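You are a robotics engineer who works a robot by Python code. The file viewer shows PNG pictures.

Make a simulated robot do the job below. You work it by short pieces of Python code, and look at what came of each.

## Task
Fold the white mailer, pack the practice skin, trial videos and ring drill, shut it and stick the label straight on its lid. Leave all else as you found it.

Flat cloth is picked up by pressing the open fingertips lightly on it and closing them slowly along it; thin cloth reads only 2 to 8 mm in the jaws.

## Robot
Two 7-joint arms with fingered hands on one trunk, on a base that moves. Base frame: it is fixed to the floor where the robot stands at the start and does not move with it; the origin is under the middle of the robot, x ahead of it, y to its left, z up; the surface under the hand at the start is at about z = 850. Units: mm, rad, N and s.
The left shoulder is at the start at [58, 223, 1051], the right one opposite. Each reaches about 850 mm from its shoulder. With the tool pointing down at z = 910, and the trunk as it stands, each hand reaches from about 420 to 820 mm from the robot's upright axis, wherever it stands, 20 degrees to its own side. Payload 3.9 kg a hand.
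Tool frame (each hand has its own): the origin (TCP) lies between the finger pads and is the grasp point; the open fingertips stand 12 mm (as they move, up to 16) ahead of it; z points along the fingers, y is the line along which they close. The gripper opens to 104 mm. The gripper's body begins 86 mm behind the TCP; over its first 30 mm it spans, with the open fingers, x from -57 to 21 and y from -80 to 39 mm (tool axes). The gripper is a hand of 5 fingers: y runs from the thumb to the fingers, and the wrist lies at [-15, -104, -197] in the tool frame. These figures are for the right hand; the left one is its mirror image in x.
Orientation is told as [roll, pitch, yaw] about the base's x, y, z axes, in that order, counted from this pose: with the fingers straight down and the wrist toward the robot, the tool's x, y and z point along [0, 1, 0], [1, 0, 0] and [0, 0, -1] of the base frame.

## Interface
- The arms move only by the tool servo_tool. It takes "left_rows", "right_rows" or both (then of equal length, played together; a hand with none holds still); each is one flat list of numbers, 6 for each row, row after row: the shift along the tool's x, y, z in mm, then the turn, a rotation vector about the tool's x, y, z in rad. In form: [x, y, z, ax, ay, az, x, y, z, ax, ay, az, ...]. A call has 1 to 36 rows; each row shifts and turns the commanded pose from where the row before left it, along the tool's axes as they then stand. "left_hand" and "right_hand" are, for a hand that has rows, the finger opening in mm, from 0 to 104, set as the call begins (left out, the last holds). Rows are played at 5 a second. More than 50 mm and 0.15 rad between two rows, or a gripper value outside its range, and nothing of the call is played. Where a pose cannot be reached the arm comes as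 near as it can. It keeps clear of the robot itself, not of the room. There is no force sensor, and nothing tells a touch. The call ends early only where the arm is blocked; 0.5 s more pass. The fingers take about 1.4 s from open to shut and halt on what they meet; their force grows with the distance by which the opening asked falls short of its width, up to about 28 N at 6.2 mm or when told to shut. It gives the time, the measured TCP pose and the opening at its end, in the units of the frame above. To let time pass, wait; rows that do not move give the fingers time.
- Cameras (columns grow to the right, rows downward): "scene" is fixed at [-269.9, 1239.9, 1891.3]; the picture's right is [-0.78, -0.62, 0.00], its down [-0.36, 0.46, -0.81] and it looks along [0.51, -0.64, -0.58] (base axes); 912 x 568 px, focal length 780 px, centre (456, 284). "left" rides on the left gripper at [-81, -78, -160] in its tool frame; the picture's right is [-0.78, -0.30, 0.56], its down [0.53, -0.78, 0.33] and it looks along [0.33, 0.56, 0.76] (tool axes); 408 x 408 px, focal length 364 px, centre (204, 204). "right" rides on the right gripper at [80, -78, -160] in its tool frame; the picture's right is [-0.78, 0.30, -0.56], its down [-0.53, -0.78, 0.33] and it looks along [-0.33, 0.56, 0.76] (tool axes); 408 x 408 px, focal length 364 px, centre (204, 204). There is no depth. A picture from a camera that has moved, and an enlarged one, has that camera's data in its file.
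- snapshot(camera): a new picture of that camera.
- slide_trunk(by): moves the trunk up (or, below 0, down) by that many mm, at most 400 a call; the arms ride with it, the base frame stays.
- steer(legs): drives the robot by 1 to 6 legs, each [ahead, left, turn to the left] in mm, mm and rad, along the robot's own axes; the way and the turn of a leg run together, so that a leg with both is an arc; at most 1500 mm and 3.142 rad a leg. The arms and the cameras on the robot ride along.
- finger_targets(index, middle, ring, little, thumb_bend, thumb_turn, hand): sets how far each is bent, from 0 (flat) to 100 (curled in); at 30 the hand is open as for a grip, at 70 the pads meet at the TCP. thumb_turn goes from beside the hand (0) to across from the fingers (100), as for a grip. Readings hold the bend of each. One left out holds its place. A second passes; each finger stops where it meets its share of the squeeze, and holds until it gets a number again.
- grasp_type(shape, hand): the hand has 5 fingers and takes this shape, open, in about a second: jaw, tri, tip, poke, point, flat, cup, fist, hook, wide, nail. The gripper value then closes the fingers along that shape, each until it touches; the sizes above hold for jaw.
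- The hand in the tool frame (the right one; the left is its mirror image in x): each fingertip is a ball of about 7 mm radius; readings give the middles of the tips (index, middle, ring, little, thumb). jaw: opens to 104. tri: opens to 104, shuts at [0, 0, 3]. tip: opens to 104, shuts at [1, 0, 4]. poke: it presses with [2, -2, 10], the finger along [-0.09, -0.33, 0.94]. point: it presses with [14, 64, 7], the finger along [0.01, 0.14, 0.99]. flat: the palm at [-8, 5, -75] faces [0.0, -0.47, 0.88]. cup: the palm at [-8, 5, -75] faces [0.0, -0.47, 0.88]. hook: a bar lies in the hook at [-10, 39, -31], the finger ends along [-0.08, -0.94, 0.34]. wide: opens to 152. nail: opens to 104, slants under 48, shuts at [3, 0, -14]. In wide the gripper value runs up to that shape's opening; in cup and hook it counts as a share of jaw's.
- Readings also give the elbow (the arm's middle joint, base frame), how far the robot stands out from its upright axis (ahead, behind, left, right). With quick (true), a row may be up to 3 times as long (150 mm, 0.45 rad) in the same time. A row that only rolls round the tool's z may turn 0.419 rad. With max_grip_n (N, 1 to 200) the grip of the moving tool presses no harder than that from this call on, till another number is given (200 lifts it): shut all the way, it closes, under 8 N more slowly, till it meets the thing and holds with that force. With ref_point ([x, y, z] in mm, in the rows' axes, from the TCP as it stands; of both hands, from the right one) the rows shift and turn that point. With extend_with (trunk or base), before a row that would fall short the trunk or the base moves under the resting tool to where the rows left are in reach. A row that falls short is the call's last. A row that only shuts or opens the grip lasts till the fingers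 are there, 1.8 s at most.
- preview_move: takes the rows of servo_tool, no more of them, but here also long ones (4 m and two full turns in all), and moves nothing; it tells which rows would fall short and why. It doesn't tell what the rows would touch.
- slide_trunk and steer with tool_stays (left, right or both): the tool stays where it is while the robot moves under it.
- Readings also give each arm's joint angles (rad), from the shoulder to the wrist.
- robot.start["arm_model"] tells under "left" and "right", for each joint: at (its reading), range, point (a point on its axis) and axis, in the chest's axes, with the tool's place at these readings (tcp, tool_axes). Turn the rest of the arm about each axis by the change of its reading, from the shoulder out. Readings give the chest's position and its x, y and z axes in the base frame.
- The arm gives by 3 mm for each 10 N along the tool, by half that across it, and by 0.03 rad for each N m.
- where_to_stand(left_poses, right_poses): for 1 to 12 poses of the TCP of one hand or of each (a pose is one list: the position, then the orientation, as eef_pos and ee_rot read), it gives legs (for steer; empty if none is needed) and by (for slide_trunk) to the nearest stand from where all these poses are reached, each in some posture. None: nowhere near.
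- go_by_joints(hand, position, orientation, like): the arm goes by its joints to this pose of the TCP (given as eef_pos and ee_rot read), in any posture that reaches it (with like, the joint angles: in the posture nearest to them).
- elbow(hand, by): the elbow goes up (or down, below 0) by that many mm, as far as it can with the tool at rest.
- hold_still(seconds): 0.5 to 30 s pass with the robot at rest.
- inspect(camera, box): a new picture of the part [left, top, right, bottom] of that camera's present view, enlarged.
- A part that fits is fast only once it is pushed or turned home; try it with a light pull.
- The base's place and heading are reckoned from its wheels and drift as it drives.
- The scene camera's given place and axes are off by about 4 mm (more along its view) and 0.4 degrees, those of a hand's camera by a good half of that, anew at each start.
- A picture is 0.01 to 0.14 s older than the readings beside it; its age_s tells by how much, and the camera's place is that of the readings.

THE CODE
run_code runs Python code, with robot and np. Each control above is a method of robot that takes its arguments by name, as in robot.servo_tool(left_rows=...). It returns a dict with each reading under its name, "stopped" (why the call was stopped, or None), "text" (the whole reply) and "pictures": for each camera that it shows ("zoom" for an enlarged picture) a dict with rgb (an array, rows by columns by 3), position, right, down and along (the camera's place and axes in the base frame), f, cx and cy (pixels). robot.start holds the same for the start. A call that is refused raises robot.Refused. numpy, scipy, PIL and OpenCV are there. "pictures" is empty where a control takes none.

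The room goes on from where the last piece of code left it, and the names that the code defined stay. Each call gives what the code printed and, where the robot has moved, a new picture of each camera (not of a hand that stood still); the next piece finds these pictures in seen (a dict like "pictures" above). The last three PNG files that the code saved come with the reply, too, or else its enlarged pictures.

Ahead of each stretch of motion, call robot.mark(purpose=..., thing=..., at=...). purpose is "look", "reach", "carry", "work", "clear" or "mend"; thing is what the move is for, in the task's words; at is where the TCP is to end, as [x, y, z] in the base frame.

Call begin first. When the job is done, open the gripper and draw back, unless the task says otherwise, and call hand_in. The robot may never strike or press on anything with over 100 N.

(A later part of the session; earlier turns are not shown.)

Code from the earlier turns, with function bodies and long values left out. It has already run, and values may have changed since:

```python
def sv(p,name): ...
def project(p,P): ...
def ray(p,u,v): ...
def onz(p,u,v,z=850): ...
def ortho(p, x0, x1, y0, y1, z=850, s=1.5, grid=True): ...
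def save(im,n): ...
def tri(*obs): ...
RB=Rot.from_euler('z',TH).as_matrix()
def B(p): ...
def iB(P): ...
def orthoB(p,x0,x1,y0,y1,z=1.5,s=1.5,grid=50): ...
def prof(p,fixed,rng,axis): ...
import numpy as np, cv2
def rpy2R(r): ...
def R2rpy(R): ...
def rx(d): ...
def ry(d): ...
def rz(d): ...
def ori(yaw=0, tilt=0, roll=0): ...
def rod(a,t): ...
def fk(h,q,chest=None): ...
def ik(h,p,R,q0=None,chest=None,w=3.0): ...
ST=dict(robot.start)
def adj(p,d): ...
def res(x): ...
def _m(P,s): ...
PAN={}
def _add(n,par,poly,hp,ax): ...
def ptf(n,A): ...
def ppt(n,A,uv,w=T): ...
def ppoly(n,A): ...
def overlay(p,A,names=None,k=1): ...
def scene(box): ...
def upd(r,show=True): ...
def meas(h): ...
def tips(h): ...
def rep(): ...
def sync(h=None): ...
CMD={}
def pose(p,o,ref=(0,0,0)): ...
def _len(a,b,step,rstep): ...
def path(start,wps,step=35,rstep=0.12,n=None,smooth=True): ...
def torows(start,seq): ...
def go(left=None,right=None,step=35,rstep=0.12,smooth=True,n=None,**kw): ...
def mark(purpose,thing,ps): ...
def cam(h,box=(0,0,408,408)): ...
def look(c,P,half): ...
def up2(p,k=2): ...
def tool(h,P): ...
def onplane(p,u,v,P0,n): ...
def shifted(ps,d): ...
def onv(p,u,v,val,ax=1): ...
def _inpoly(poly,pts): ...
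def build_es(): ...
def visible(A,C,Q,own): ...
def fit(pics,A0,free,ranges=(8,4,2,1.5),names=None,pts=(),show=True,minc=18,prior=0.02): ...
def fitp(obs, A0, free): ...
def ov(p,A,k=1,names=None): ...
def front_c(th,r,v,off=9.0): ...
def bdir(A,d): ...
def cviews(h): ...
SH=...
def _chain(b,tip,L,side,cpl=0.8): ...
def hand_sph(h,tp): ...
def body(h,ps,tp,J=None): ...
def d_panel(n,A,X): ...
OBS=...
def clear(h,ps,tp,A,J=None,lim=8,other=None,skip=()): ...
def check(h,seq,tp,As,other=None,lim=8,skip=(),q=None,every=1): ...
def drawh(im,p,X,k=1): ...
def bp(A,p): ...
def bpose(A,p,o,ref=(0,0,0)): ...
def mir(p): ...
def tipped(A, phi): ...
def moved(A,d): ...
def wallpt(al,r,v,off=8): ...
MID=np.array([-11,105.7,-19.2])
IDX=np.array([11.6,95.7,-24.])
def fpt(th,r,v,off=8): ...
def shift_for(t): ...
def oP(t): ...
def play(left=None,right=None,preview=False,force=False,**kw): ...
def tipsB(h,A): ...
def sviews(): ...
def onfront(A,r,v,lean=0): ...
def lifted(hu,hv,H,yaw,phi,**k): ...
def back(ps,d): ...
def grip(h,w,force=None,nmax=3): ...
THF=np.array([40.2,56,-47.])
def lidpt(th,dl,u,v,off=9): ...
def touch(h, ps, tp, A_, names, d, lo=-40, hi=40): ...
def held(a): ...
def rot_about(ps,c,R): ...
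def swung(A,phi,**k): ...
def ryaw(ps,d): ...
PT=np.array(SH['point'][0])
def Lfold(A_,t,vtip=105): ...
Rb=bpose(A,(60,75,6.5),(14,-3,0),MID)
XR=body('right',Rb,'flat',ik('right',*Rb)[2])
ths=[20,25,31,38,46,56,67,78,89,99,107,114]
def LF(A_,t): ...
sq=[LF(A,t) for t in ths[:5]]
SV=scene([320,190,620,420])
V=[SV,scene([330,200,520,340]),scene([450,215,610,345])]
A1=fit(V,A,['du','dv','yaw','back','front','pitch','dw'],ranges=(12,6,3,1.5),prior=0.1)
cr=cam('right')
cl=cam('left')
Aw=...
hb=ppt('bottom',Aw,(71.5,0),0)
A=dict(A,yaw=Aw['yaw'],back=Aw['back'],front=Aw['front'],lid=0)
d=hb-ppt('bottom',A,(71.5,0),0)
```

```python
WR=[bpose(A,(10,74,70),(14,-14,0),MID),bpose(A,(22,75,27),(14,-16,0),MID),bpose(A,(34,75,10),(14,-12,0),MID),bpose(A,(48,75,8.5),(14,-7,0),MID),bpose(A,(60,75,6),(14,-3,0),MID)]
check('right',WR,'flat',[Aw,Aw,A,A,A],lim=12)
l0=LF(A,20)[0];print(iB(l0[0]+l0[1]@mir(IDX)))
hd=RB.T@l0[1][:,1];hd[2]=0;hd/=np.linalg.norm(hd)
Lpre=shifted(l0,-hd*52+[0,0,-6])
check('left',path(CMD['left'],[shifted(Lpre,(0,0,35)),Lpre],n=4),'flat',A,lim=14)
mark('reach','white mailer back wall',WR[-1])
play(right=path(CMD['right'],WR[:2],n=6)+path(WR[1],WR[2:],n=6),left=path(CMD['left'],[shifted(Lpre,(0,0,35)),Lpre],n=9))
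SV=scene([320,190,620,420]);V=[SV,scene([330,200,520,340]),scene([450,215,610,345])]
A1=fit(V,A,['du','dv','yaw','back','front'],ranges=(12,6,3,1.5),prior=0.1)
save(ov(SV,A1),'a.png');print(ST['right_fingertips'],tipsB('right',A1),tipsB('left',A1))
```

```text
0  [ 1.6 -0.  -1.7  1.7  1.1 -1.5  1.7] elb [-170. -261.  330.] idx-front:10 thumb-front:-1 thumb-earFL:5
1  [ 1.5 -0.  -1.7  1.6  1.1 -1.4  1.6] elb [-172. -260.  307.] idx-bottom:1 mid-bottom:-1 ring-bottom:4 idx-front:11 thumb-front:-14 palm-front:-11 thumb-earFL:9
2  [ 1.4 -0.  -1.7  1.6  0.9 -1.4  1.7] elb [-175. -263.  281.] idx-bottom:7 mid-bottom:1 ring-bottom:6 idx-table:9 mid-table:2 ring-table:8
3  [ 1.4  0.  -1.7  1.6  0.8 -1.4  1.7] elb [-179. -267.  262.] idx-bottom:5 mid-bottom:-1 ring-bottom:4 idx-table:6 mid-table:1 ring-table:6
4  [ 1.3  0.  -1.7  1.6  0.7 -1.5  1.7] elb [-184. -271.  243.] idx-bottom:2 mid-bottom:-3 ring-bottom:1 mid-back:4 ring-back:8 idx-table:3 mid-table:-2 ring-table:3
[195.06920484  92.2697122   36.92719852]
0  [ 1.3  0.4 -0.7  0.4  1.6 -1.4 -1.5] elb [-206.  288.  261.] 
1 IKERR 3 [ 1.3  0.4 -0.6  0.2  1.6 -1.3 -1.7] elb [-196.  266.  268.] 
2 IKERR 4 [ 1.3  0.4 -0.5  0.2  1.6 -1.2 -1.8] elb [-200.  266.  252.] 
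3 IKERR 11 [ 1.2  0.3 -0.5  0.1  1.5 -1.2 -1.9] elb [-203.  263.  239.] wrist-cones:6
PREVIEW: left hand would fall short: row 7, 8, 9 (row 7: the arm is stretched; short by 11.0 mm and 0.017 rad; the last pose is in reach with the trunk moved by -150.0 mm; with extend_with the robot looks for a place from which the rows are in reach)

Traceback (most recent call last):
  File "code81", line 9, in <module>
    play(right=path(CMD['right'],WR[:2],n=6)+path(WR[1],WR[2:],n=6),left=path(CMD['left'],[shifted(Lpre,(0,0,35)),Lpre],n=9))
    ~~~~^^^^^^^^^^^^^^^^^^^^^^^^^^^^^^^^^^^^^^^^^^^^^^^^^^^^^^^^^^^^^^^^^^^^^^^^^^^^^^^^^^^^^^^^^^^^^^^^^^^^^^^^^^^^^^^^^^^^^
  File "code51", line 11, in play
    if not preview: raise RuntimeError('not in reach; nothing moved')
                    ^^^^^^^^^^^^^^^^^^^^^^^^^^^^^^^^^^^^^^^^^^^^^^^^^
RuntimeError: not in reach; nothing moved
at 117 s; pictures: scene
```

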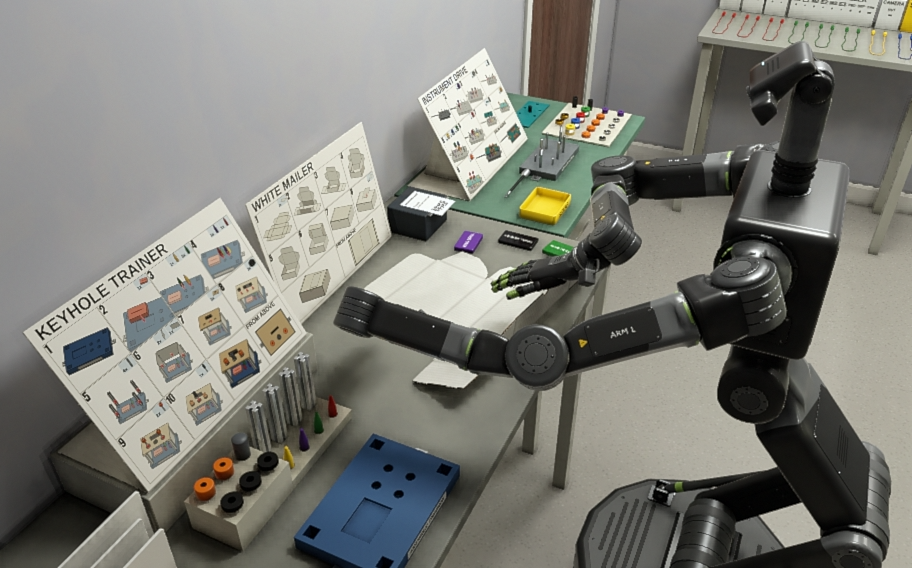

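```python
def Lfold(A_,t,vtip=105):
    a=dict(A_,back=t,lid=np.interp(t,[20,50],[0,13]),flapL=np.interp(t,[20,45],[0,17]));R,tt=ptf('lid',a)
    p=R@np.array([np.interp(t,[20,70],[168,208]),vtip,-5])+tt
    ps=pose(p,(A_['yaw']+np.interp(t,[20,45,70,95],[-48,-60,-74,-80]),np.interp(t,[20,75],[15,8]),np.interp(t,[20,45,95],[17,17,5])),mir(THF))
    X=body('left',ps,'flat')
    for s in np.arange(-60,40,0.5):
        Y=X.copy();Y[:,:3]+=R[:,2]*s
        if min(d_panel(n,a,Y).min() for n in('lid','flapL'))<=0: break
    return shifted(ps,R[:,2]*s),a
def LF(A_,t): return Lfold(A_,t,np.interp(t,[20,46],[160,110]))
sq=[LF(A,t) for t in ths]
check('left',[s[0] for s in sq],'flat',[s[1] for s in sq],lim=6)
l0=sq[0][0];print(iB(l0[0]+l0[1]@mir(IDX)),iB(l0[0]+l0[1]@mir(THF)))
hd=RB.T@l0[1][:,1];hd[2]=0;hd/=np.linalg.norm(hd)
Lpre=shifted(l0,-hd*56+[0,0,-4])
check('left',path(CMD['left'],[shifted(Lpre,(0,0,35)),Lpre],n=4),'flat',A,lim=14)
check('left',path(Lpre,[shifted(l0,(0,0,-4))],n=4),'flat',A,lim=6)
WR=[bpose(A,(36,74,85),(14,-18,0),MID),bpose(A,(42,75,20),(14,-22,0),MID),bpose(A,(44,75,9.5),(14,-15,0),MID),bpose(A,(52,75,8.5),(14,-8,0),MID),bpose(A,(60,75,6),(14,-3,0),MID)]
check('right',WR,'flat',[Aw,Aw,A,A,A],lim=12);
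```

```text
0  [ 0.9  0.4 -0.6  0.8  1.5 -0.9 -1.4] elb [-254.  293.  165.] idx-flapL:-0 thumb-flapL:6
1  [ 0.9  0.4 -0.6  0.8  1.4 -1.  -1.4] elb [-247.  286.  171.] idx-flapL:-0 thumb-flapL:3
2  [ 1.   0.4 -0.6  0.8  1.4 -1.  -1.4] elb [-241.  283.  178.] idx-flapL:0 thumb-flapL:-0
3  [ 1.   0.4 -0.6  0.7  1.4 -1.  -1.4] elb [-229.  271.  190.] thumb-flapL:5 palm-flapL:-0
4  [ 1.1  0.4 -0.7  0.8  1.5 -1.1 -1.4] elb [-224.  273.  199.] thumb-flapL:-0 palm-flapL:1
5  [ 1.1  0.4 -0.7  0.8  1.5 -1.2 -1.4] elb [-221.  282.  215.] thumb-lid:5 thumb-flapL:-0 palm-flapL:5
6  [ 1.2  0.5 -0.8  0.8  1.6 -1.3 -1.4] elb [-219.  294.  232.] thumb-lid:-0 thumb-flapL:-0
7  [ 1.2  0.5 -0.9  0.9  1.7 -1.3 -1.4] elb [-224.  310.  240.] thumb-lid:-0 thumb-flapL:-0
8  [ 1.2  0.6 -1.   1.   1.8 -1.4 -1.3] elb [-232.  326.  243.] thumb-lid:-0 thumb-flapL:-0
9  [ 1.2  0.6 -1.   1.1  1.9 -1.4 -1.3] elb [-245.  343.  240.] thumb-lid:-0 thumb-flapL:-0
10  [ 1.1  0.7 -1.   1.2  1.9 -1.3 -1.3] elb [-259.  359.  236.] thumb-lid:-0 thumb-flapL:-0
11  [ 1.1  0.7 -1.   1.3  1.9 -1.3 -1.3] elb [-271.  370.  230.] thumb-lid:-0 thumb-flapL:-0
[180.85303577  90.39959256  24.95745953] [131.25671319 111.70466296  28.01503401]
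0  [ 1.1  0.6 -0.7  0.8  1.6 -1.3 -1.3] elb [-241.  330.  228.] 
1  [ 1.   0.6 -0.7  0.9  1.6 -1.1 -1.3] elb [-258.  337.  203.] 
2  [ 0.9  0.6 -0.6  1.   1.5 -1.  -1.3] elb [-280.  339.  173.] 
3  [ 0.8  0.6 -0.5  0.9  1.5 -1.  -1.4] elb [-280.  324.  158.] idx-table:13
0  [ 0.9  0.5 -0.5  0.9  1.5 -0.9 -1.4] elb [-274.  316.  158.] 
1  [ 0.9  0.5 -0.5  0.9  1.5 -0.9 -1.4] elb [-267.  305.  158.] 
2  [ 0.9  0.5 -0.5  0.8  1.4 -0.9 -1.4] elb [-261.  296.  159.] 
3  [ 0.9  0.4 -0.5  0.8  1.4 -0.9 -1.4] elb [-254.  286.  160.] idx-flapL:4
0  [ 1.6  0.  -1.7  1.6  1.3 -1.5  1.5] elb [-170. -266.  344.] 
1  [ 1.5 -0.  -1.7  1.5  1.2 -1.4  1.5] elb [-172. -260.  309.] idx-bottom:2 mid-bottom:-1 ring-bottom:5 thumb-front:1 palm-front:12
2  [ 1.4 -0.  -1.7  1.6  1.  -1.4  1.6] elb [-174. -264.  287.] idx-bottom:7 mid-bottom:0 ring-bottom:6 idx-table:9 mid-table:2 ring-table:8
3  [ 1.4  0.  -1.7  1.6  0.8 -1.4  1.6] elb [-178. -267.  265.] idx-bottom:5 mid-bottom:-1 ring-bottom:4 idx-table:6 mid-table:1 ring-table:6
4  [ 1.3  0.  -1.7  1.6  0.7 -1.5  1.7] elb [-184. -270.  243.] idx-bottom:2 mid-bottom:-3 ring-bottom:1 mid-back:4 ring-back:8 idx-table:3 mid-table:-2 ring-table:3
at 117 s; pictures: none, as the robot has not moved
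```

```python
import inspect
p=scene((250,100,750,450))
print(type(p), p.keys())
sv(p,'s0.png')
im=ov(p,Aw)
print(type(im))
for k in ['left','right']:
    print(k, np.round(iB(CMD[k][0])), tips(k).round().tolist())
for w in WR: print(np.round(iB(w[0])), np.round(RB.T@w[1][:,2],2))
print('Lpre',np.round(iB(Lpre[0])),np.round(RB.T@Lpre[1],2)); print('l0',np.round(iB(l0[0])))
for t in ths:
    q=LF(A,t); print(t,np.round(iB(q[0][0])),np.round(RB.T@q[0][1][:,2],2),np.round(RB.T@q[0][1][:,1],2),q[1:])
print(PAN)
```

```text
4), 'dv': np.float64(-16.992171596835583), 'yaw': np.float64(-10.092395757647216), 'dw': 0.6, 'front': np.float64(63.42083166981512), 'back': 25, 'lid': np.float64(2.166666666666667), 'flapL': np.float64(3.4000000000000004)},)
31 [159. 154.   6.] [ 0.36 -0.08 -0.93] [ 0.37 -0.9   0.22] ({'du': np.float64(-58.74163797899104), 'dv': np.float64(-16.992171596835583), 'yaw': np.float64(-10.092395757647216), 'dw': 0.6, 'front': np.float64(63.42083166981512), 'back': 31, 'lid': np.float64(4.766666666666667), 'flapL': np.float64(7.48)},)
38 [164. 139.  16.] [ 0.35 -0.09 -0.93] [ 0.33 -0.92  0.21] ({'du': np.float64(-58.74163797899104), 'dv': np.float64(-16.992171596835583), 'yaw': np.float64(-10.092395757647216), 'dw': 0.6, 'front': np.float64(63.42083166981512), 'back': 38, 'lid': np.float64(7.800000000000001), 'flapL': np.float64(12.24)},)
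46 [158. 124.  37.] [ 0.33 -0.1  -0.94] [ 0.27 -0.94  0.19] ({'du': np.float64(-58.74163797899104), 'dv': np.float64(-16.992171596835583), 'yaw': np.float64(-10.092395757647216), 'dw': 0.6, 'front': np.float64(63.42083166981512), 'back': 46, 'lid': np.float64(11.266666666666667), 'flapL': np.float64(17.0)},)
56 [141. 124.  62.] [ 0.28 -0.12 -0.95] [ 0.19 -0.97  0.18] ({'du': np.float64(-58.74163797899104), 'dv': np.float64(-16.992171596835583), 'yaw': np.float64(-10.092395757647216), 'dw': 0.6, 'front': np.float64(63.42083166981512), 'back': 56, 'lid': np.float64(13.0), 'flapL': np.float64(17.0)},)
67 [120. 125.  82.] [ 0.22 -0.13 -0.97] [ 0.1  -0.98  0.15] ({'du': np.float64(-58.74163797899104), 'dv': np.float64(-16.992171596835583), 'yaw': np.float64(-10.092395757647216), 'dw': 0.6, 'front': np.float64(63.42083166981512), 'back': 67, 'lid': np.float64(13.0), 'flapL': np.float64(17.0)},)
78 [ 96. 127.  89.] [ 0.17 -0.13 -0.98] [ 0.05 -0.99  0.14] ({'du': np.float64(-58.74163797899104), 'dv': np.float64(-16.992171596835583), 'yaw': np.float64(-10.092395757647216), 'dw': 0.6, 'front': np.float64(63.42083166981512), 'back': 78, 'lid': np.float64(13.0), 'flapL': np.float64(17.0)},)
89 [ 71. 130.  88.] [ 0.11 -0.14 -0.98] [ 0.01 -0.99  0.14] ({'du': np.float64(-58.74163797899104), 'dv': np.float64(-16.992171596835583), 'yaw': np.float64(-10.092395757647216), 'dw': 0.6, 'front': np.float64(63.42083166981512), 'back': 89, 'lid': np.float64(13.0), 'flapL': np.float64(17.0)},)
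99 [ 47. 133.  84.] [ 0.09 -0.14 -0.99] [-0.01 -0.99  0.14] ({'du': np.float64(-58.74163797899104), 'dv': np.float64(-16.992171596835583), 'yaw': np.float64(-10.092395757647216), 'dw': 0.6, 'front': np.float64(63.42083166981512), 'back': 99, 'lid': np.float64(13.0), 'flapL': np.float64(17.0)},)
107 [ 29. 136.  79.] [ 0.09 -0.14 -0.99] [-0.01 -0.99  0.14] ({'du': np.float64(-58.74163797899104), 'dv': np.float64(-16.992171596835583), 'yaw': np.float64(-10.092395757647216), 'dw': 0.6, 'front': np.float64(63.42083166981512), 'back': 107, 'lid': np.float64(13.0), 'flapL': np.float64(17.0)},)
114 [ 14. 139.  72.] [ 0.09 -0.14 -0.99] [-0.01 -0.99  0.14] ({'du': np.float64(-58.74163797899104), 'dv': np.float64(-16.992171596835583), 'yaw': np.float64(-10.092395757647216), 'dw': 0.6, 'front': np.float64(63.42083166981512), 'back': 114, 'lid': np.float64(13.0), 'flapL': np.float64(17.0)},)
{'bottom': (None, array([[ -71.5, -116. ,    1.6],
       [ -71.5,  116. ,    1.6],
       [  71.5,  116. ,    1.6],
       [  71.5, -116. ,    1.6]]), array([0. , 0. , 0.8]), array([0., 0., 1.])), 'front': ('bottom', array([[ -71.5, -113. ,    1.6],
       [ -71.5,  113. ,    1.6],
       [-143. ,  113. ,    1.6],
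       [-143. ,   10. ,    1.6],
       [-136. ,    7. ,    1.6],
       [-133. ,    0. ,    1.6],
       [-136. ,   -7. ,    1.6],
       [-143. ,  -10. ,    1.6],
       [-143. , -113. ,    1.6]]), array([-71.5,   0. ,   0.8]), array([0., 1., 0.])), 'back': ('bottom', array([[  71.5, -113. ,    1.6],
       [  71.5,  113. ,    1.6],
       [ 142. ,  113. ,    1.6],
       [ 142. , -113. ,    1.6]]), array([71.5,  0. ,  0.8]), array([ 0., -1.,  0.])), 'lid': ('back', array([[ 142. , -105. ,    1.6],
       [ 142. ,  105. ,    1.6],
       [ 282. ,  105. ,    1.6],
       [ 282. , -105. ,    1.6]]), array([142. ,   0. ,   0.8]), array([ 0., -1.,  0.])), 'tuck': ('lid', array([[ 282. , -101. ,    1.6],
       [ 282. ,  101. ,    1.6],
       [ 330. ,  100. ,    1.6],
       [ 343. ,   94. ,    1.6],
       [ 349. ,   80. ,    1.6],
       [ 349. ,  -80. ,    1.6],
       [ 343. ,  -94. ,    1.6],
       [ 330. , -100. ,    1.6]]), array([282. ,   0. ,   0.8]), array([ 0., -1.,  0.])), 'earBL': ('back', array([[ 75. , 111.5,   1.6],
       [ 75. , 176. ,   1.6],
       [ 79. , 180. ,   1.6],
       [124.5, 180. ,   1.6],
       [137.5, 155. ,   1.6],
       [140. , 111.5,   1.6]]), array([  0. , 111.5,   0.8]), array([1., 0., 0.])), 'earFL': ('front', array([[ -75. ,  111.5,    1.6],
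       [ -75. ,  176. ,    1.6],
       [ -79. ,  180. ,    1.6],
       [-124.5,  180. ,    1.6],
       [-137.5,  155. ,    1.6],
       [-140. ,  111.5,    1.6]]), array([  0. , 111.5,   0.8]), array([1., 0., 0.])), 'flapL': ('lid', array([[145. , 103.5,   1.6],
       [146. , 113. ,   1.6],
       [151. , 124. ,   1.6],
       [162. , 138. ,   1.6],
       [180. , 153. ,   1.6],
       [205. , 166. ,   1.6],
       [254. , 166. ,   1.6],
       [277. , 103.5,   1.6]]), array([  0. , 103.5,   0.8]), array([1., 0., 0.])), 'sideL': ('bottom', array([[-72.5, 116. ,   1.6],
       [-72.5, 187. ,   1.6],
       [ 72.5, 187. ,   1.6],
       [ 72.5, 116. ,   1.6]]), array([  0. , 116. ,   0.8]), array([1., 0., 0.])), 'ridgeL': ('sideL', array([[-68.5, 187. ,   1.6],
       [-68.5, 193. ,   1.6],
       [ 68.5, 193. ,   1.6],
       [ 68.5, 187. ,   1.6]]), array([  0. , 187. ,   0.8]), array([1., 0., 0.])), 'innerL': ('ridgeL', array([[-68.5, 193. ,   1.6],
       [-65.5, 262.5,   1.6],
       [-51. , 262.5,   1.6],
       [-49. , 266. ,   1.6],
       [-26. , 266. ,   1.6],
       [-24. , 262.5,   1.6],
       [ 24. , 262.5,   1.6],
       [ 26. , 266. ,   1.6],
       [ 49. , 266. ,   1.6],
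       [ 51. , 262.5,   1.6],
       [ 65.5, 262.5,   1.6],
       [ 68.5, 193. ,   1.6]]), array([  0. , 193. ,   0.8]), array([1., 0., 0.])), 'earBR': ('back', array([[  75. , -111.5,    1.6],
       [  75. , -176. ,    1.6],
       [  79. , -180. ,    1.6],
       [ 124.5, -180. ,    1.6],
       [ 137.5, -155. ,    1.6],
       [ 140. , -111.5,    1.6]]), array([   0. , -111.5,    0.8]), array([-1.,  0.,  0.])), 'earFR': ('front', array([[ -75. , -111.5,    1.6],
       [ -75. , -176. ,    1.6],
       [ -79. , -180. ,    1.6],
       [-124.5, -180. ,    1.6],
       [-137.5, -155. ,    1.6],
       [-140. , -111.5,    1.6]]), array([   0. , -111.5,    0.8]), array([-1.,  0.,  0.])), 'flapR': ('lid', array([[ 145. , -103.5,    1.6],
       [ 146. , -113. ,    1.6],
       [ 151. , -124. ,    1.6],
       [ 162. , -138. ,    1.6],
       [ 180. , -153. ,    1.6],
       [ 205. , -166. ,    1.6],
       [ 254. , -166. ,    1.6],
       [ 277. , -103.5,    1.6]]), array([   0. , -103.5,    0.8]), array([-1.,  0.,  0.])), 'sideR': ('bottom', array([[ -72.5, -116. ,    1.6],
       [ -72.5, -187. ,    1.6],
       [  72.5, -187. ,    1.6],
       [  72.5, -116. ,    1.6]]), array([   0. , -116. ,    0.8]), array([-1.,  0.,  0.])), 'ridgeR': ('sideR', array([[ -68.5, -187. ,    1.6],
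       [ -68.5, -193. ,    1.6],
       [  68.5, -193. ,    1.6],
       [  68.5, -187. ,    1.6]]), array([   0. , -187. ,    0.8]), array([-1.,  0.,  0.])), 'innerR': ('ridgeR', array([[ -68.5, -193. ,    1.6],
       [ -65.5, -262.5,    1.6],
       [ -51. , -262.5,    1.6],
       [ -49. , -266. ,    1.6],
       [ -26. , -266. ,    1.6],
       [ -24. , -262.5,    1.6],
       [  24. , -262.5,    1.6],
       [  26. , -266. ,    1.6],
       [  49. , -266. ,    1.6],
       [  51. , -262.5,    1.6],
       [  65.5, -262.5,    1.6],
       [  68.5, -193. ,    1.6]]), array([   0. , -193. ,    0.8]), array([-1.,  0.,  0.]))}
at 117 s; pictures: s0.png
```

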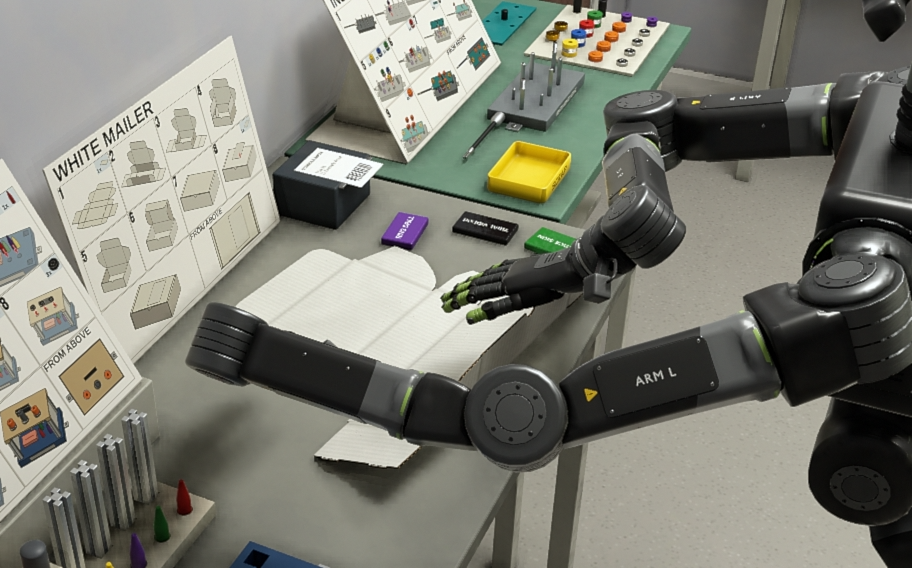

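```python
for w in WR: print(np.round(iB(w[0])), np.round(RB.T@w[1][:,2],2))
print('Lpre',np.round(iB(Lpre[0]))); print('l0',np.round(iB(l0[0])))
mark('work','white mailer: hold the bottom down at the back crease',WR[-1])
r=play(right=path(CMD['right'],WR[:2],n=6)+path(WR[1],WR[2:],n=6), left=path(CMD['left'],[shifted(Lpre,(0,0,35)),Lpre],n=9))
print(tips('right').round().tolist(), tips('left').round().tolist())
```

```text
[-117.   53.   99.] [-0.31 -0.02 -0.95]
[-110.   53.   42.] [-0.37 -0.03 -0.93]
[-110.   53.   18.] [-0.26 -0.02 -0.97]
[-102.   51.    4.] [-0.14 -0.01 -0.99]
[-94.  50.  -8.] [-0.05 -0.   -1.  ]
Lpre [131. 227. -22.]
l0 [157. 177. -18.]
NOTE ["left joints allow a turn about the tool's z of: [0.524, -3.316]", "right joints allow a turn about the tool's z of: [1.222, -2.793]"]
t 120.0
left [129.2 226.  -19.4] flat 95.9  err [-1.6 -0.6  2.1] [ 0.2 -0.1 -0.1] q [ 0.84  0.57 -0.55  0.93  1.53 -0.94 -1.4 ] elb [-286.  329.  158.]
right [-93.1  51.3  -8.4] flat 96.1  err [ 0.5  1.3 -0.8] [ 0.2 -0.3  0.5] q [ 1.18  0.03 -1.59  1.62  0.55 -1.53  1.54] elb [-198. -275.  206.]
[[3.0, 72.0, 12.0], [17.0, 49.0, 8.0], [9.0, 28.0, 11.0], [-13.0, 2.0, 23.0], [-37.0, 95.0, 36.0]] [[153.0, 139.0, 23.0], [179.0, 142.0, 27.0], [190.0, 161.0, 36.0], [193.0, 191.0, 49.0], [103.0, 161.0, 26.0]]
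at 120 s; pictures: scene, right, left
```

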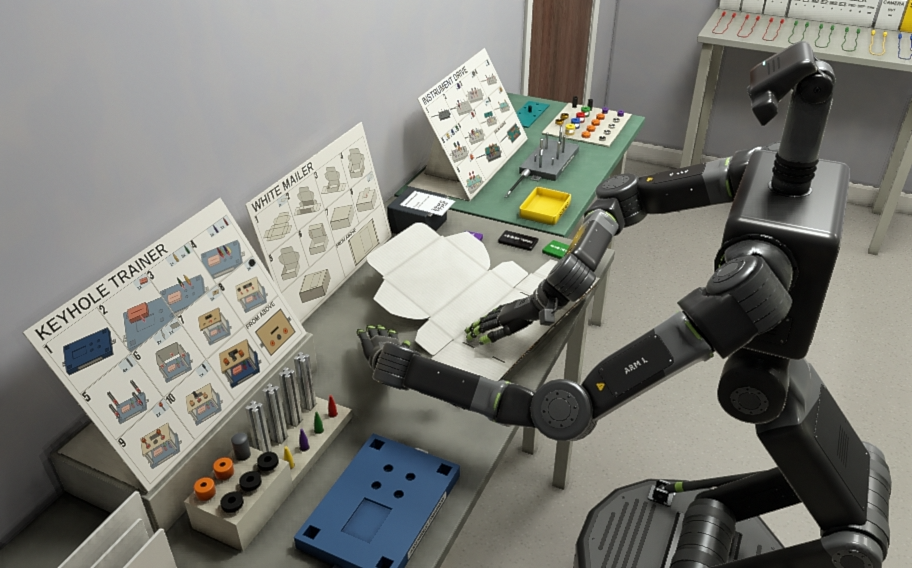

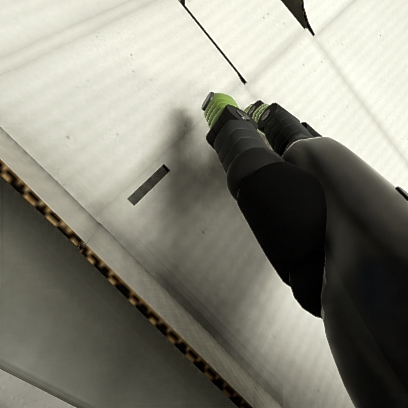

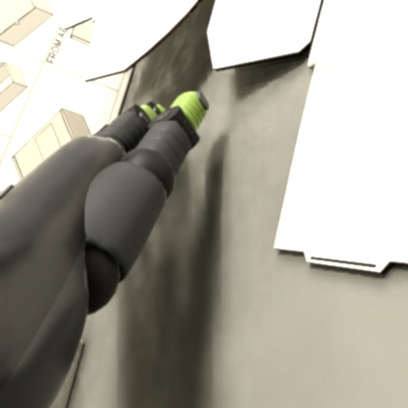

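```python
ps=sviews()
A1=fit(ps,A,['du','dv','yaw','back','lid','front'])
print(A1)
p=scene((330,190,600,400))
save(ov(p,A1),'s0.png') if ov(p,A1) is not None else None
```

```text
{'du': -57.1, 'dv': -13.9, 'yaw': -11.1, 'back': 20.5, 'lid': -1.3, 'front': 64.5} n 654 inl 611 med 0.33
{'du': np.float64(-57.07505871350005), 'dv': np.float64(-13.916889758616387), 'yaw': np.float64(-11.097313665259279), 'dw': 0.6, 'front': np.float64(64.49269258723034), 'back': np.float64(20.48507111595871), 'lid': np.float64(-1.2567426416877046)}
at 120 s; pictures: s0.png
```

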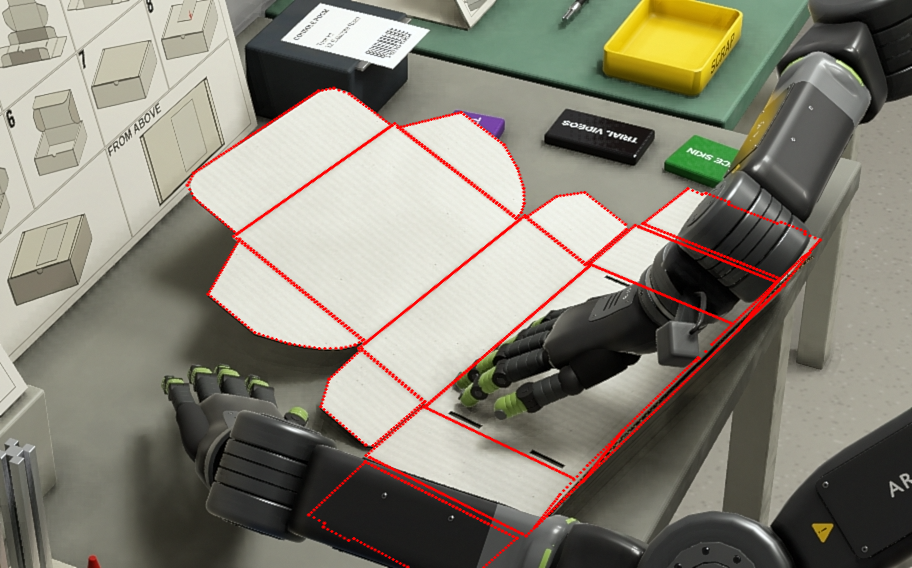

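```python
A=dict(A1);A['lid']=0
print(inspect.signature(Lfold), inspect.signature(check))
seq=[LF(A,t) for t in ths]
for t,(q,At) in zip(ths,seq):
    X=body('left',q,SH['flat'])
    out={}
    for n in ['back','lid','flapL','earBL','tuck','sideL','innerL']:
        out[n]=round(float(d_panel(n,At,X).min()),1)
    print(t,np.round(iB(q[0])),'minw',round(float((X[:,2]-X[:,3]).min()),1),out)
```

```text
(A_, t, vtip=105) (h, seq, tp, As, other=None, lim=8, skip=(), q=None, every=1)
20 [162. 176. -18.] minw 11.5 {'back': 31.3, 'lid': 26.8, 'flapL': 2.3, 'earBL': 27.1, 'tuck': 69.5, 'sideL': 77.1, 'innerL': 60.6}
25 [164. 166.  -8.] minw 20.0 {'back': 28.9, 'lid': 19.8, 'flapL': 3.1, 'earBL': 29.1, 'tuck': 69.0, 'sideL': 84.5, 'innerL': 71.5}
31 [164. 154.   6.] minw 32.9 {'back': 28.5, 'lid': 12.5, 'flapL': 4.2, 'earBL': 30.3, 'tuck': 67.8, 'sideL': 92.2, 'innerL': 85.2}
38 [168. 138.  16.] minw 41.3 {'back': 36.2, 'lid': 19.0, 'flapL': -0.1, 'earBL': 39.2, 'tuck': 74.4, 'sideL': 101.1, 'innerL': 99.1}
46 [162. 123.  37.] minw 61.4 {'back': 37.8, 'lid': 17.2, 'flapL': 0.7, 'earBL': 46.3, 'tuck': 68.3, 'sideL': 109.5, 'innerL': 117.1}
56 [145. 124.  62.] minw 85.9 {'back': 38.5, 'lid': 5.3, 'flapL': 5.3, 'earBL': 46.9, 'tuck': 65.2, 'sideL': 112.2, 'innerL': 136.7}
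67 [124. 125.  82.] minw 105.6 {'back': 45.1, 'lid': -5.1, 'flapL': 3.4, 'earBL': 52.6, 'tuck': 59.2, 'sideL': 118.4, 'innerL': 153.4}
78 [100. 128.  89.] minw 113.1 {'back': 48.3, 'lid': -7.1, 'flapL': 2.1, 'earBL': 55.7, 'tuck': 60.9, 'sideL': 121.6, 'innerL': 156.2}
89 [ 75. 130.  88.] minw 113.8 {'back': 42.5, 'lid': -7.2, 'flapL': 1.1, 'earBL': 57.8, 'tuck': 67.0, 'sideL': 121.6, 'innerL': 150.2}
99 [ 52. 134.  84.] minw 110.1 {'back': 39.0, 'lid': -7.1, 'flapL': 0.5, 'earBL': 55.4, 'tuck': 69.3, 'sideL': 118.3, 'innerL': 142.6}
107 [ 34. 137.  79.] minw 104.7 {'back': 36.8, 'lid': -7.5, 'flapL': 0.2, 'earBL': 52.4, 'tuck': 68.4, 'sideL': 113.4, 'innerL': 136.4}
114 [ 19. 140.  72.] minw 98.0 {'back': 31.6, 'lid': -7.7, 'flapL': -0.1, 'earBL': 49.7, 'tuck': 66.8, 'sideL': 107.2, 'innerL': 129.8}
at 120 s; pictures: none, as the robot has not moved
```

```python
Q=[s[0] for s in seq]
l0=shifted(Q[0],(0,0,-3))
mark('work','white mailer: fold the back wall up',Q[-1])
r=play(left=path(CMD['left'],[l0],n=3)+Q[1:7])
print(tipsB('left',A),tipsB('right',A))
```

```text
NOTE ["left joints allow a turn about the tool's z of: [0.349, -3.491]"]
t 122.3
left [125.1 124.   83.8] flat 95.9  err [ 1.2 -0.9  2. ] [ 0.3  0.1 -0.1] q [ 1.18  0.41 -0.7   0.78  1.54 -1.37 -1.43] elb [-213.  275.  232.]
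right [-90.8  49.6  -7. ] flat 96.1  err [ 2.8 -0.5  0.6] [ 0.4 -1.1 -0.2] q [ 1.18  0.03 -1.59  1.62  0.54 -1.54  1.55] elb [-200. -276.  208.]
[[162, 78, 120], [187, 75, 120], [204, 90, 128], [215, 118, 141], [118, 109, 129]] [[45, 93, 15], [60, 73, 9], [59, 51, 14], [42, 21, 26], [1, 109, 38]]
at 122 s; pictures: scene, left
```

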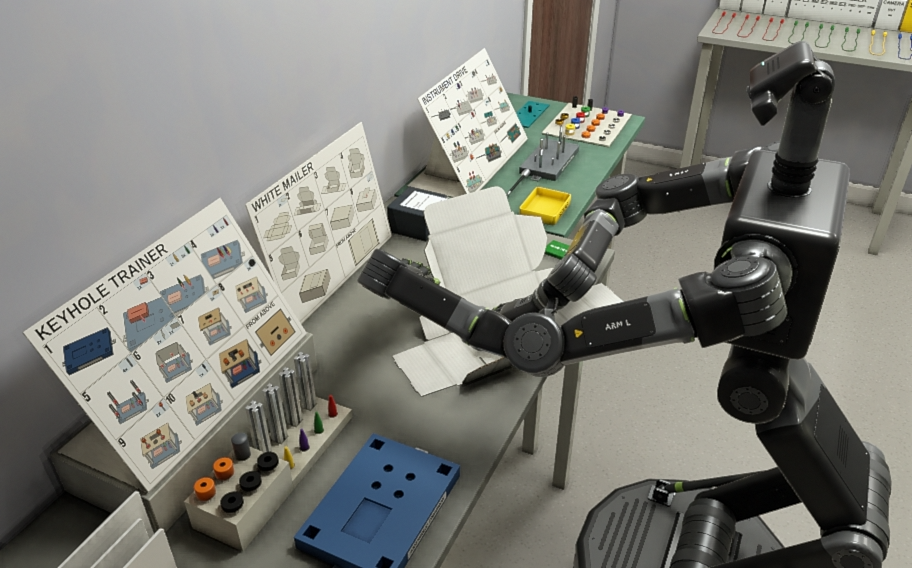

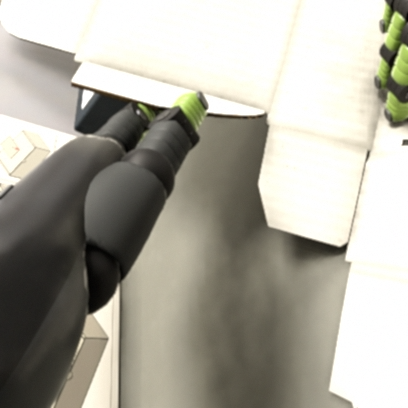

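```python
ps=sviews()
At=dict(seq[6][1]);At['pitch']=0
A2=fit(ps,At,['du','dv','yaw','back','lid','flapL','pitch'],ranges=(16,10,6,3,2,1.5))
p=scene((330,150,660,420))
sv(p,'s1.png');save(ov(p,A2),'s0.png')
```

```text
{'du': -57.3, 'dv': -16.6, 'yaw': -15.4, 'back': 70.4, 'lid': -2.9, 'flapL': 48.7, 'pitch': 3.6} n 88 inl 78 med 0.18
at 122 s; pictures: s1.png, s0.png
```

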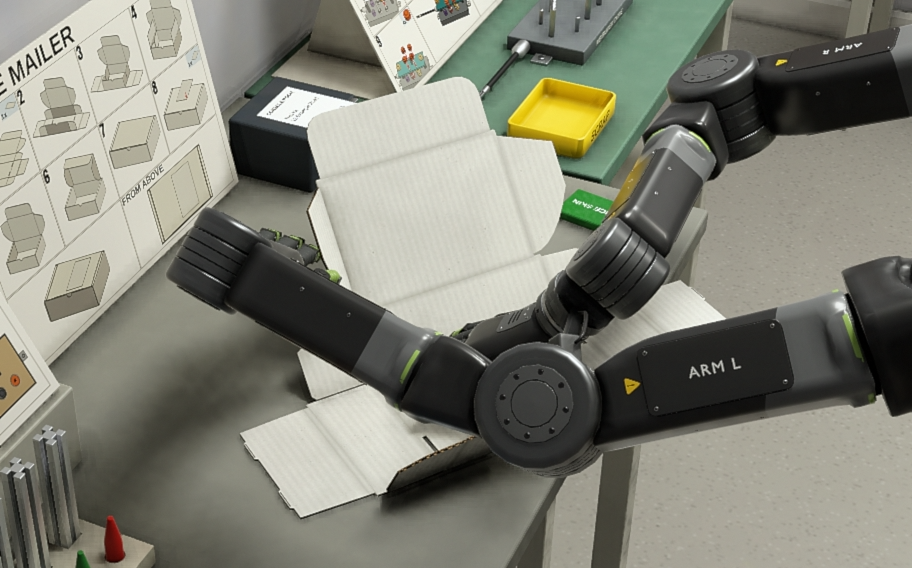

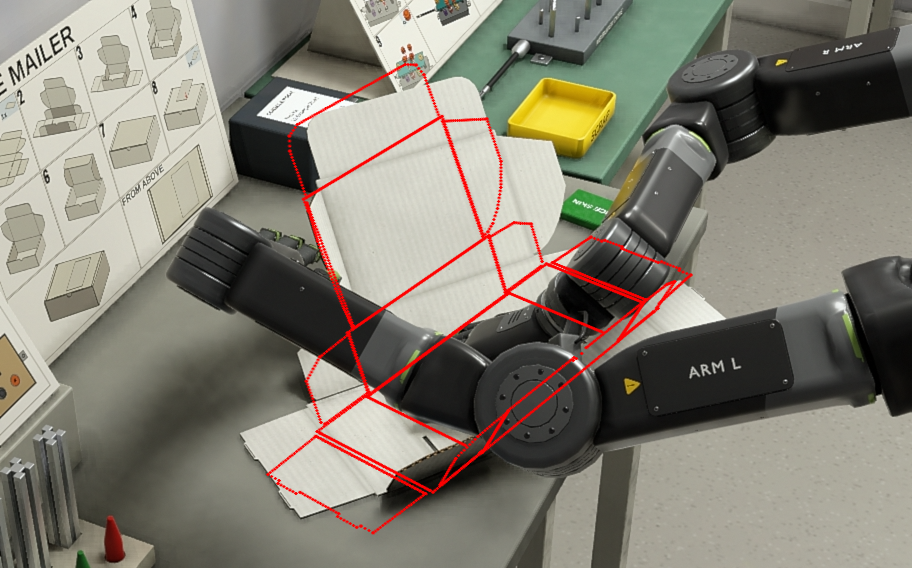

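```python
from scipy.optimize import least_squares
def fitpts(obs,A0,free,prior=0.0):
    # obs: (pic,panel,uv,(x,y))
    def f(x):
        A_=dict(A0);A_.update(zip(free,x));r=[]
        for pic,n,uv,xy in obs:
            r+=list(np.array(project(pic,ppt(n,A_,uv))).ravel()[:2]-xy)
        r+=list(prior*(x-x0))
        return np.array(r)
    x0=np.array([A0.get(k,0.) for k in free],float)
    s=least_squares(f,x0);A_=dict(A0);A_.update(zip(free,map(float,s.x)))
    print({k:round(A_[k],1) for k in free},'res',np.round(s.fun[:2*len(obs)],0).tolist());return A_
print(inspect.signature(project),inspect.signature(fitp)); print(project(p,ppt('lid',A2,(282,101))))
obs=[(p,'innerL',(65.5,262.5),(240,434)),(p,'innerL',(-65.5,262.5),(302,517)),(p,'flapR',(254,-166),(553,141)),(p,'flapR',(277,-103.5),(497,136)),(p,'tuck',(282,101),(319,178)),(p,'innerR',(65.5,-262.5),(680,281))]
A0=dict(A2);A0['pitch']=0
A3=fitpts(obs,A0,['du','dv','yaw','back','lid'])
A3=fit(ps,A3,['du','dv','yaw','back','lid','flapL','pitch','front'])
save(ov(p,A3),'s0.png')
```

```text
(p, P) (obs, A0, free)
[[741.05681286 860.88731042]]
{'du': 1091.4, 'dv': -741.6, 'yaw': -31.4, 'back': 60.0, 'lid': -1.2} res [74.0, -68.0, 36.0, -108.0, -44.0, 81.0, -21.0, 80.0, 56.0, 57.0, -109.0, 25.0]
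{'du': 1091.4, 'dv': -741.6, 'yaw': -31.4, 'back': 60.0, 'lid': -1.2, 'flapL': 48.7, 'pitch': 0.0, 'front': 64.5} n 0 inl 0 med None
at 122 s; pictures: s0.png
```

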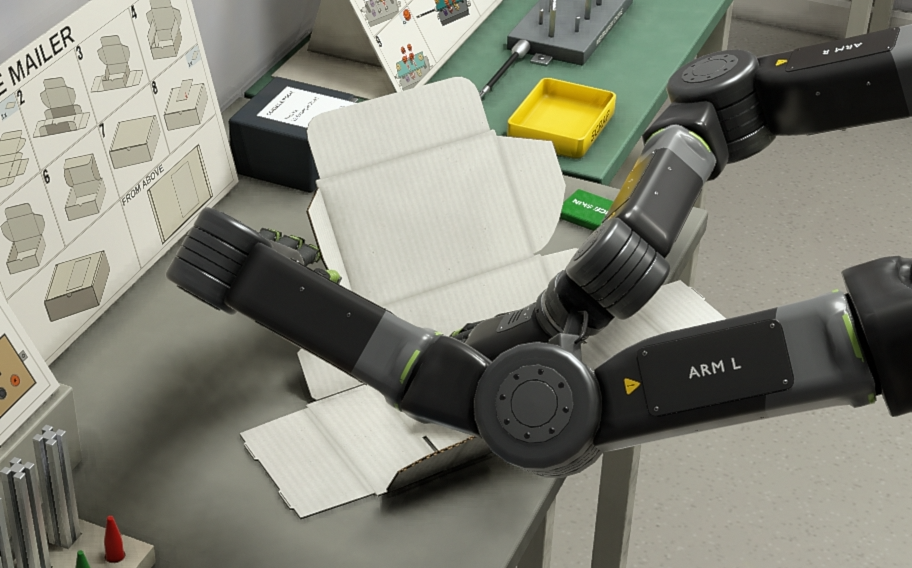

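```python
def fitpts(obs,A0,free,prior=0.0):
    def f(x):
        A_=dict(A0);A_.update(zip(free,x));r=[]
        for pic,n,uv,xy in obs:
            r+=list(np.array(project(pic,B(ppt(n,A_,uv)))).ravel()[:2]-xy)
        r+=list(prior*(x-x0))
        return np.array(r)
    x0=np.array([A0.get(k,0.) for k in free],float)
    s=least_squares(f,x0);A_=dict(A0);A_.update(zip(free,map(float,s.x)))
    print({k:round(A_[k],1) for k in free},'res',np.round(s.fun[:2*len(obs)],0).tolist());return A_
A3=fitpts(obs,A0,['du','dv','yaw','back','lid'])
A3=fit(ps,A3,['du','dv','yaw','back','lid','flapL','pitch','front'])
save(ov(p,A3),'s0.png')
print(tipsB('left',A3),tipsB('right',A3))
```

```text
{'du': -81.5, 'dv': 8.9, 'yaw': -35.8, 'back': 53.9, 'lid': -4.7} res [0.0, -0.0, -1.0, 0.0, -0.0, -0.0, -1.0, -1.0, 2.0, 2.0, 0.0, -0.0]
{'du': -81.6, 'dv': 9.2, 'yaw': -35.8, 'back': 47.8, 'lid': 3.1, 'flapL': 51.2, 'pitch': -0.5, 'front': 61.5} n 406 inl 384 med 0.23
[[148, 135, 120], [172, 142, 120], [181, 163, 128], [179, 192, 141], [95, 144, 129]] [[36, 99, 15], [57, 87, 9], [66, 67, 14], [63, 33, 26], [-11, 95, 38]]
at 122 s; pictures: s0.png
```

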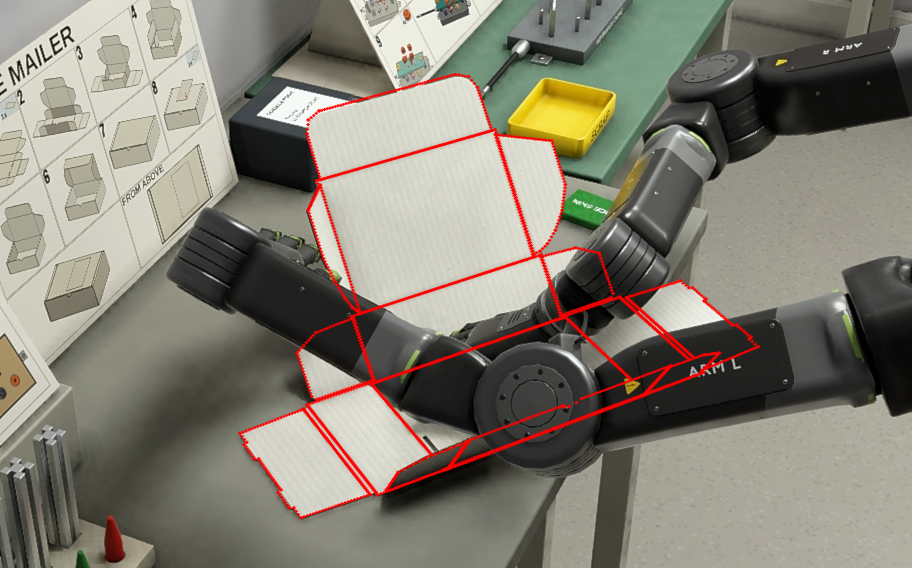

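```python
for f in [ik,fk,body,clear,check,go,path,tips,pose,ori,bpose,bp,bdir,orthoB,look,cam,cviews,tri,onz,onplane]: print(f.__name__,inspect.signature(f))
print(list(ST.keys()))
print({k:np.round(v).tolist() for k,v in SH.items()})
X=body('left',meas('left'),SH['flat']);print(X.shape)
d=d_panel('flapL',A3,X);i=np.argsort(d)[:6]
toB=lambda P,A_:(np.array(P)[...,:3]-[A_['du'],A_['dv'],0])@rz(A_['yaw'])
for j in i: print(j,round(d[j],1),np.round(toB(X[j],A3)),X[j,3])
for uv in [(162,138),(180,153),(205,166),(254,166)]: print(uv,np.round(toB(ppt('flapL',A3,uv),A3)))
print(OBS)
print(PT,MID,IDX,THF)
print(ik('left',CMD['left']))
pl=cam('left');sv(pl,'s0.png')
```

```text
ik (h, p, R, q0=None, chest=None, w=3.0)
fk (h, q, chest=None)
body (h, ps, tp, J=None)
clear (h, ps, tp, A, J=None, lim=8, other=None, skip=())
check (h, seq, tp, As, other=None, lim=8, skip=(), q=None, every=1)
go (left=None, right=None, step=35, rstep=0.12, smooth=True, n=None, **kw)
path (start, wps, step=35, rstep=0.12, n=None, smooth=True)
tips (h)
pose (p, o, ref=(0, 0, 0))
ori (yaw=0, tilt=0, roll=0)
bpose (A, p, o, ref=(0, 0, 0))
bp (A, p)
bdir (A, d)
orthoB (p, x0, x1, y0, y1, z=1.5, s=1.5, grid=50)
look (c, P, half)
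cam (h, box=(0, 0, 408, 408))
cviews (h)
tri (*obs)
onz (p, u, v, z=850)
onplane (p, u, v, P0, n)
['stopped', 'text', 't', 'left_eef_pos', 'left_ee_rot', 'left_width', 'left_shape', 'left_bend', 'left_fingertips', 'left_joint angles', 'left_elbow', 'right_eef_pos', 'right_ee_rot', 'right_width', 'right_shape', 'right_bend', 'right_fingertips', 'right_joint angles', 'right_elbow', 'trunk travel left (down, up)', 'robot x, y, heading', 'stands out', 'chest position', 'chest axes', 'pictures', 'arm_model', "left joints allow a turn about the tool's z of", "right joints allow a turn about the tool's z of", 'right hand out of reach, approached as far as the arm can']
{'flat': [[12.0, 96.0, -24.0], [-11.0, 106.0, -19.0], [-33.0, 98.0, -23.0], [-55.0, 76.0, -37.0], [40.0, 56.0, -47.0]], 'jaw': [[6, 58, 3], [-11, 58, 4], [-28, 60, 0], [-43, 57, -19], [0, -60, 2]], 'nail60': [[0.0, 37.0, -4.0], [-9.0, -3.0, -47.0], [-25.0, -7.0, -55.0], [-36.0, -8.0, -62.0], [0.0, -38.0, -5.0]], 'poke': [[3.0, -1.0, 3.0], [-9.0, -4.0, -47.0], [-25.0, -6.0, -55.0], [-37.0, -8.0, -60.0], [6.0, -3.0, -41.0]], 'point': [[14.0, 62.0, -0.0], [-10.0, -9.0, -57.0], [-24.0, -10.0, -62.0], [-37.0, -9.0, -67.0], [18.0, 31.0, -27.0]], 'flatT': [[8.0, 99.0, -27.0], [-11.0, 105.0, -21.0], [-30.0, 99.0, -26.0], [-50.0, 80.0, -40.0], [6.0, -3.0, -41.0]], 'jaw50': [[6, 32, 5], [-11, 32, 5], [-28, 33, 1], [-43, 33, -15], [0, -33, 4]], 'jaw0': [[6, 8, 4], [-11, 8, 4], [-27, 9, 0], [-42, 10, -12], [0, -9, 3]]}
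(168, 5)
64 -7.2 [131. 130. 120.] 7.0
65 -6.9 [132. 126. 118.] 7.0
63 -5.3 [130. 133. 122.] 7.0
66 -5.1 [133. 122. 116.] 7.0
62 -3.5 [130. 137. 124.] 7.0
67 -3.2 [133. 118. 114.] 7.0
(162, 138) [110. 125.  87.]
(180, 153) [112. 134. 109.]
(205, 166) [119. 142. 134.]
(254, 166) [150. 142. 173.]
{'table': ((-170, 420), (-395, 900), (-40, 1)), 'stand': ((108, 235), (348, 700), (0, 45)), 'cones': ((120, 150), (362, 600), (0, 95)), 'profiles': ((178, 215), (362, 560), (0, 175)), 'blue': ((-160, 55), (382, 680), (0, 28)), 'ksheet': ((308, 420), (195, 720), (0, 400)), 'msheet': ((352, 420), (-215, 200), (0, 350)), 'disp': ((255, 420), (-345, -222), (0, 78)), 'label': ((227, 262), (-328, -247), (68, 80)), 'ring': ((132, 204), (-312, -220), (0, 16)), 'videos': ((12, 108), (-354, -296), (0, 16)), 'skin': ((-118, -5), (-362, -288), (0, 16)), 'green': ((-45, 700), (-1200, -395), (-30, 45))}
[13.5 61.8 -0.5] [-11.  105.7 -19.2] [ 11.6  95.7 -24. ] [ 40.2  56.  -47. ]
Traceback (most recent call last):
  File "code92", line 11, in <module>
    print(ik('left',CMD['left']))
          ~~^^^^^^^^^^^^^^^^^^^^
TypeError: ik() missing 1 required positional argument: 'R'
at 122 s; pictures: none, as the robot has not moved
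```

```python
print(ik('left',*CMD['left']))
for j in np.argsort(d)[:30]: print(j,round(d[j],1),np.round(toB(X[j],A3)),X[j,3:],end=' | ')
pl=cam('left',(40,20,300,200));sv(pl,'s0.png');save(ov(pl,A3),'s1.png')
p=scene((390,220,470,290));sv(p,'s2.png')
```

```text
(array([ 1.20443875,  0.43568649, -0.79362422,  0.77208044,  1.63586107,
       -1.32899949, -1.4423691 ]), np.float64(0.005900663037450363), array([[ -14.43289   ,  153.57424   , 1189.17893   ],
       [ -29.49839035,  221.42224446, 1189.22032942],
       [  41.78685823,  279.70099314, 1154.9312885 ],
       [ 221.53776407,  405.64380836, 1085.64783847],
       [ 317.7675059 ,  427.78730689, 1084.76789444],
       [ 521.38288467,  441.82756979, 1109.52201066],
       [ 541.68936427,  406.94924589, 1072.10227732]]))
64 -7.2 [131. 130. 120.] [7. 2.] | 65 -6.9 [132. 126. 118.] [7. 2.] | 63 -5.3 [130. 133. 122.] [7. 2.] | 66 -5.1 [133. 122. 116.] [7. 2.] | 62 -3.5 [130. 137. 124.] [7. 2.] | 67 -3.2 [133. 118. 114.] [7. 2.] | 61 -1.6 [129. 141. 126.] [7. 2.] | 60 0.2 [128. 145. 128.] [7. 2.] | 59 2.1 [127. 149. 130.] [7. 2.] | 57 3.5 [127. 153. 132.] [7.5 2. ] | 58 4.0 [127. 153. 132.] [7. 2.] | 42 4.1 [155. 127. 116.] [7. 1.] | 41 4.9 [153. 130. 118.] [7. 1.] | 40 5.7 [151. 134. 120.] [7. 1.] | 91 6.2 [103. 140. 129.] [7. 3.] | 90 6.4 [104. 144. 130.] [7. 3.] | 39 6.4 [148. 137. 122.] [7. 1.] | 56 6.6 [126. 157. 134.] [7.5 2. ] | 92 6.7 [103. 136. 127.] [7. 3.] | 38 7.2 [146. 140. 124.] [7. 1.] | 89 7.3 [105. 148. 132.] [7. 3.] | 36 7.5 [144. 144. 126.] [7.5 1. ] | 93 7.8 [102. 132. 125.] [7. 3.] | 37 8.0 [144. 144. 126.] [7. 1.] | 35 8.3 [142. 147. 128.] [7.5 1. ] | 88 8.8 [105. 152. 134.] [7. 3.] | 34 9.1 [139. 151. 130.] [7.5 1. ] | 94 9.4 [101. 128. 123.] [7. 3.] | 33 9.9 [137. 154. 132.] [7.5 1. ] | 55 10.6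 [125. 162. 137.] [7.5 2. ] |
at 122 s; pictures: s0.png, s1.png, s2.png
```

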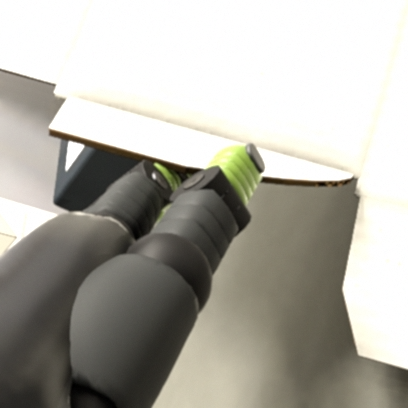

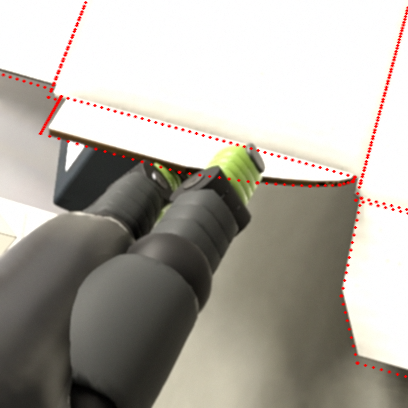

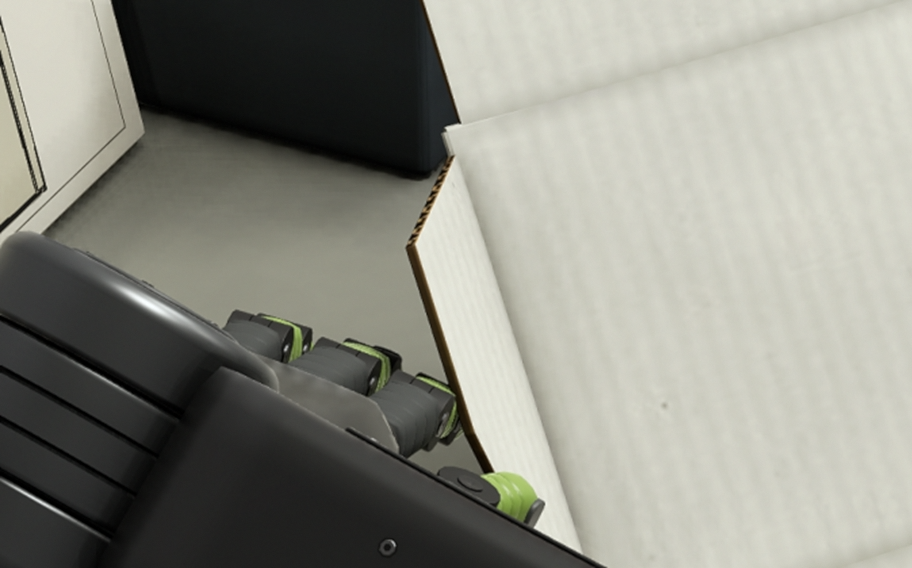

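```python
def TP(h,s):
    t=np.array(SH[s] if isinstance(s,str) else s,float).copy()
    if h=='left': t[:,0]*=-1
    return t
def jawt(w):
    a=np.array(SH['jaw50'],float);b=np.array(SH['jaw'],float);c=np.array(SH['jaw0'],float)
    return a+(b-a)*(w-50)/54 if w>=50 else c+(a-c)*w/50
A=dict(A3);A['pitch']=0;A['front']=63.5;A['lid']=0
Ao=dict(A,back=113,lid=14,flapL=22)
for w_,uc in [(104,-2),(80,-12),(64,-22),(50,-28)]:
    H=bpose(A,(uc,35,9),ori(0,0,0))
    X=body('left',H,TP('left',jawt(w_)),ik('left',*H)[2])
    print(w_,uc,{n:round(float(d_panel(n,Ao,X).min()),1) for n in ['bottom','front','back','lid','tuck','flapL','earFL','earBL']},np.round(ik('left',*H)[0],2),round(ik('left',*H)[1],2))
print(check('left',[H],TP('left',jawt(50)),[Ao]))
print(np.unique(X[:,4],return_counts=True))
print(robot.start['arm_model']['right'])
```

```text
Traceback (most recent call last):
  File "code94", line 12, in <module>
    X=body('left',H,TP('left',jawt(w_)),ik('left',*H)[2])
                                        ~~^^^^^^^^^^^
AttributeError: 'tuple' object has no attribute 'T'
at 122 s; pictures: none, as the robot has not moved
```

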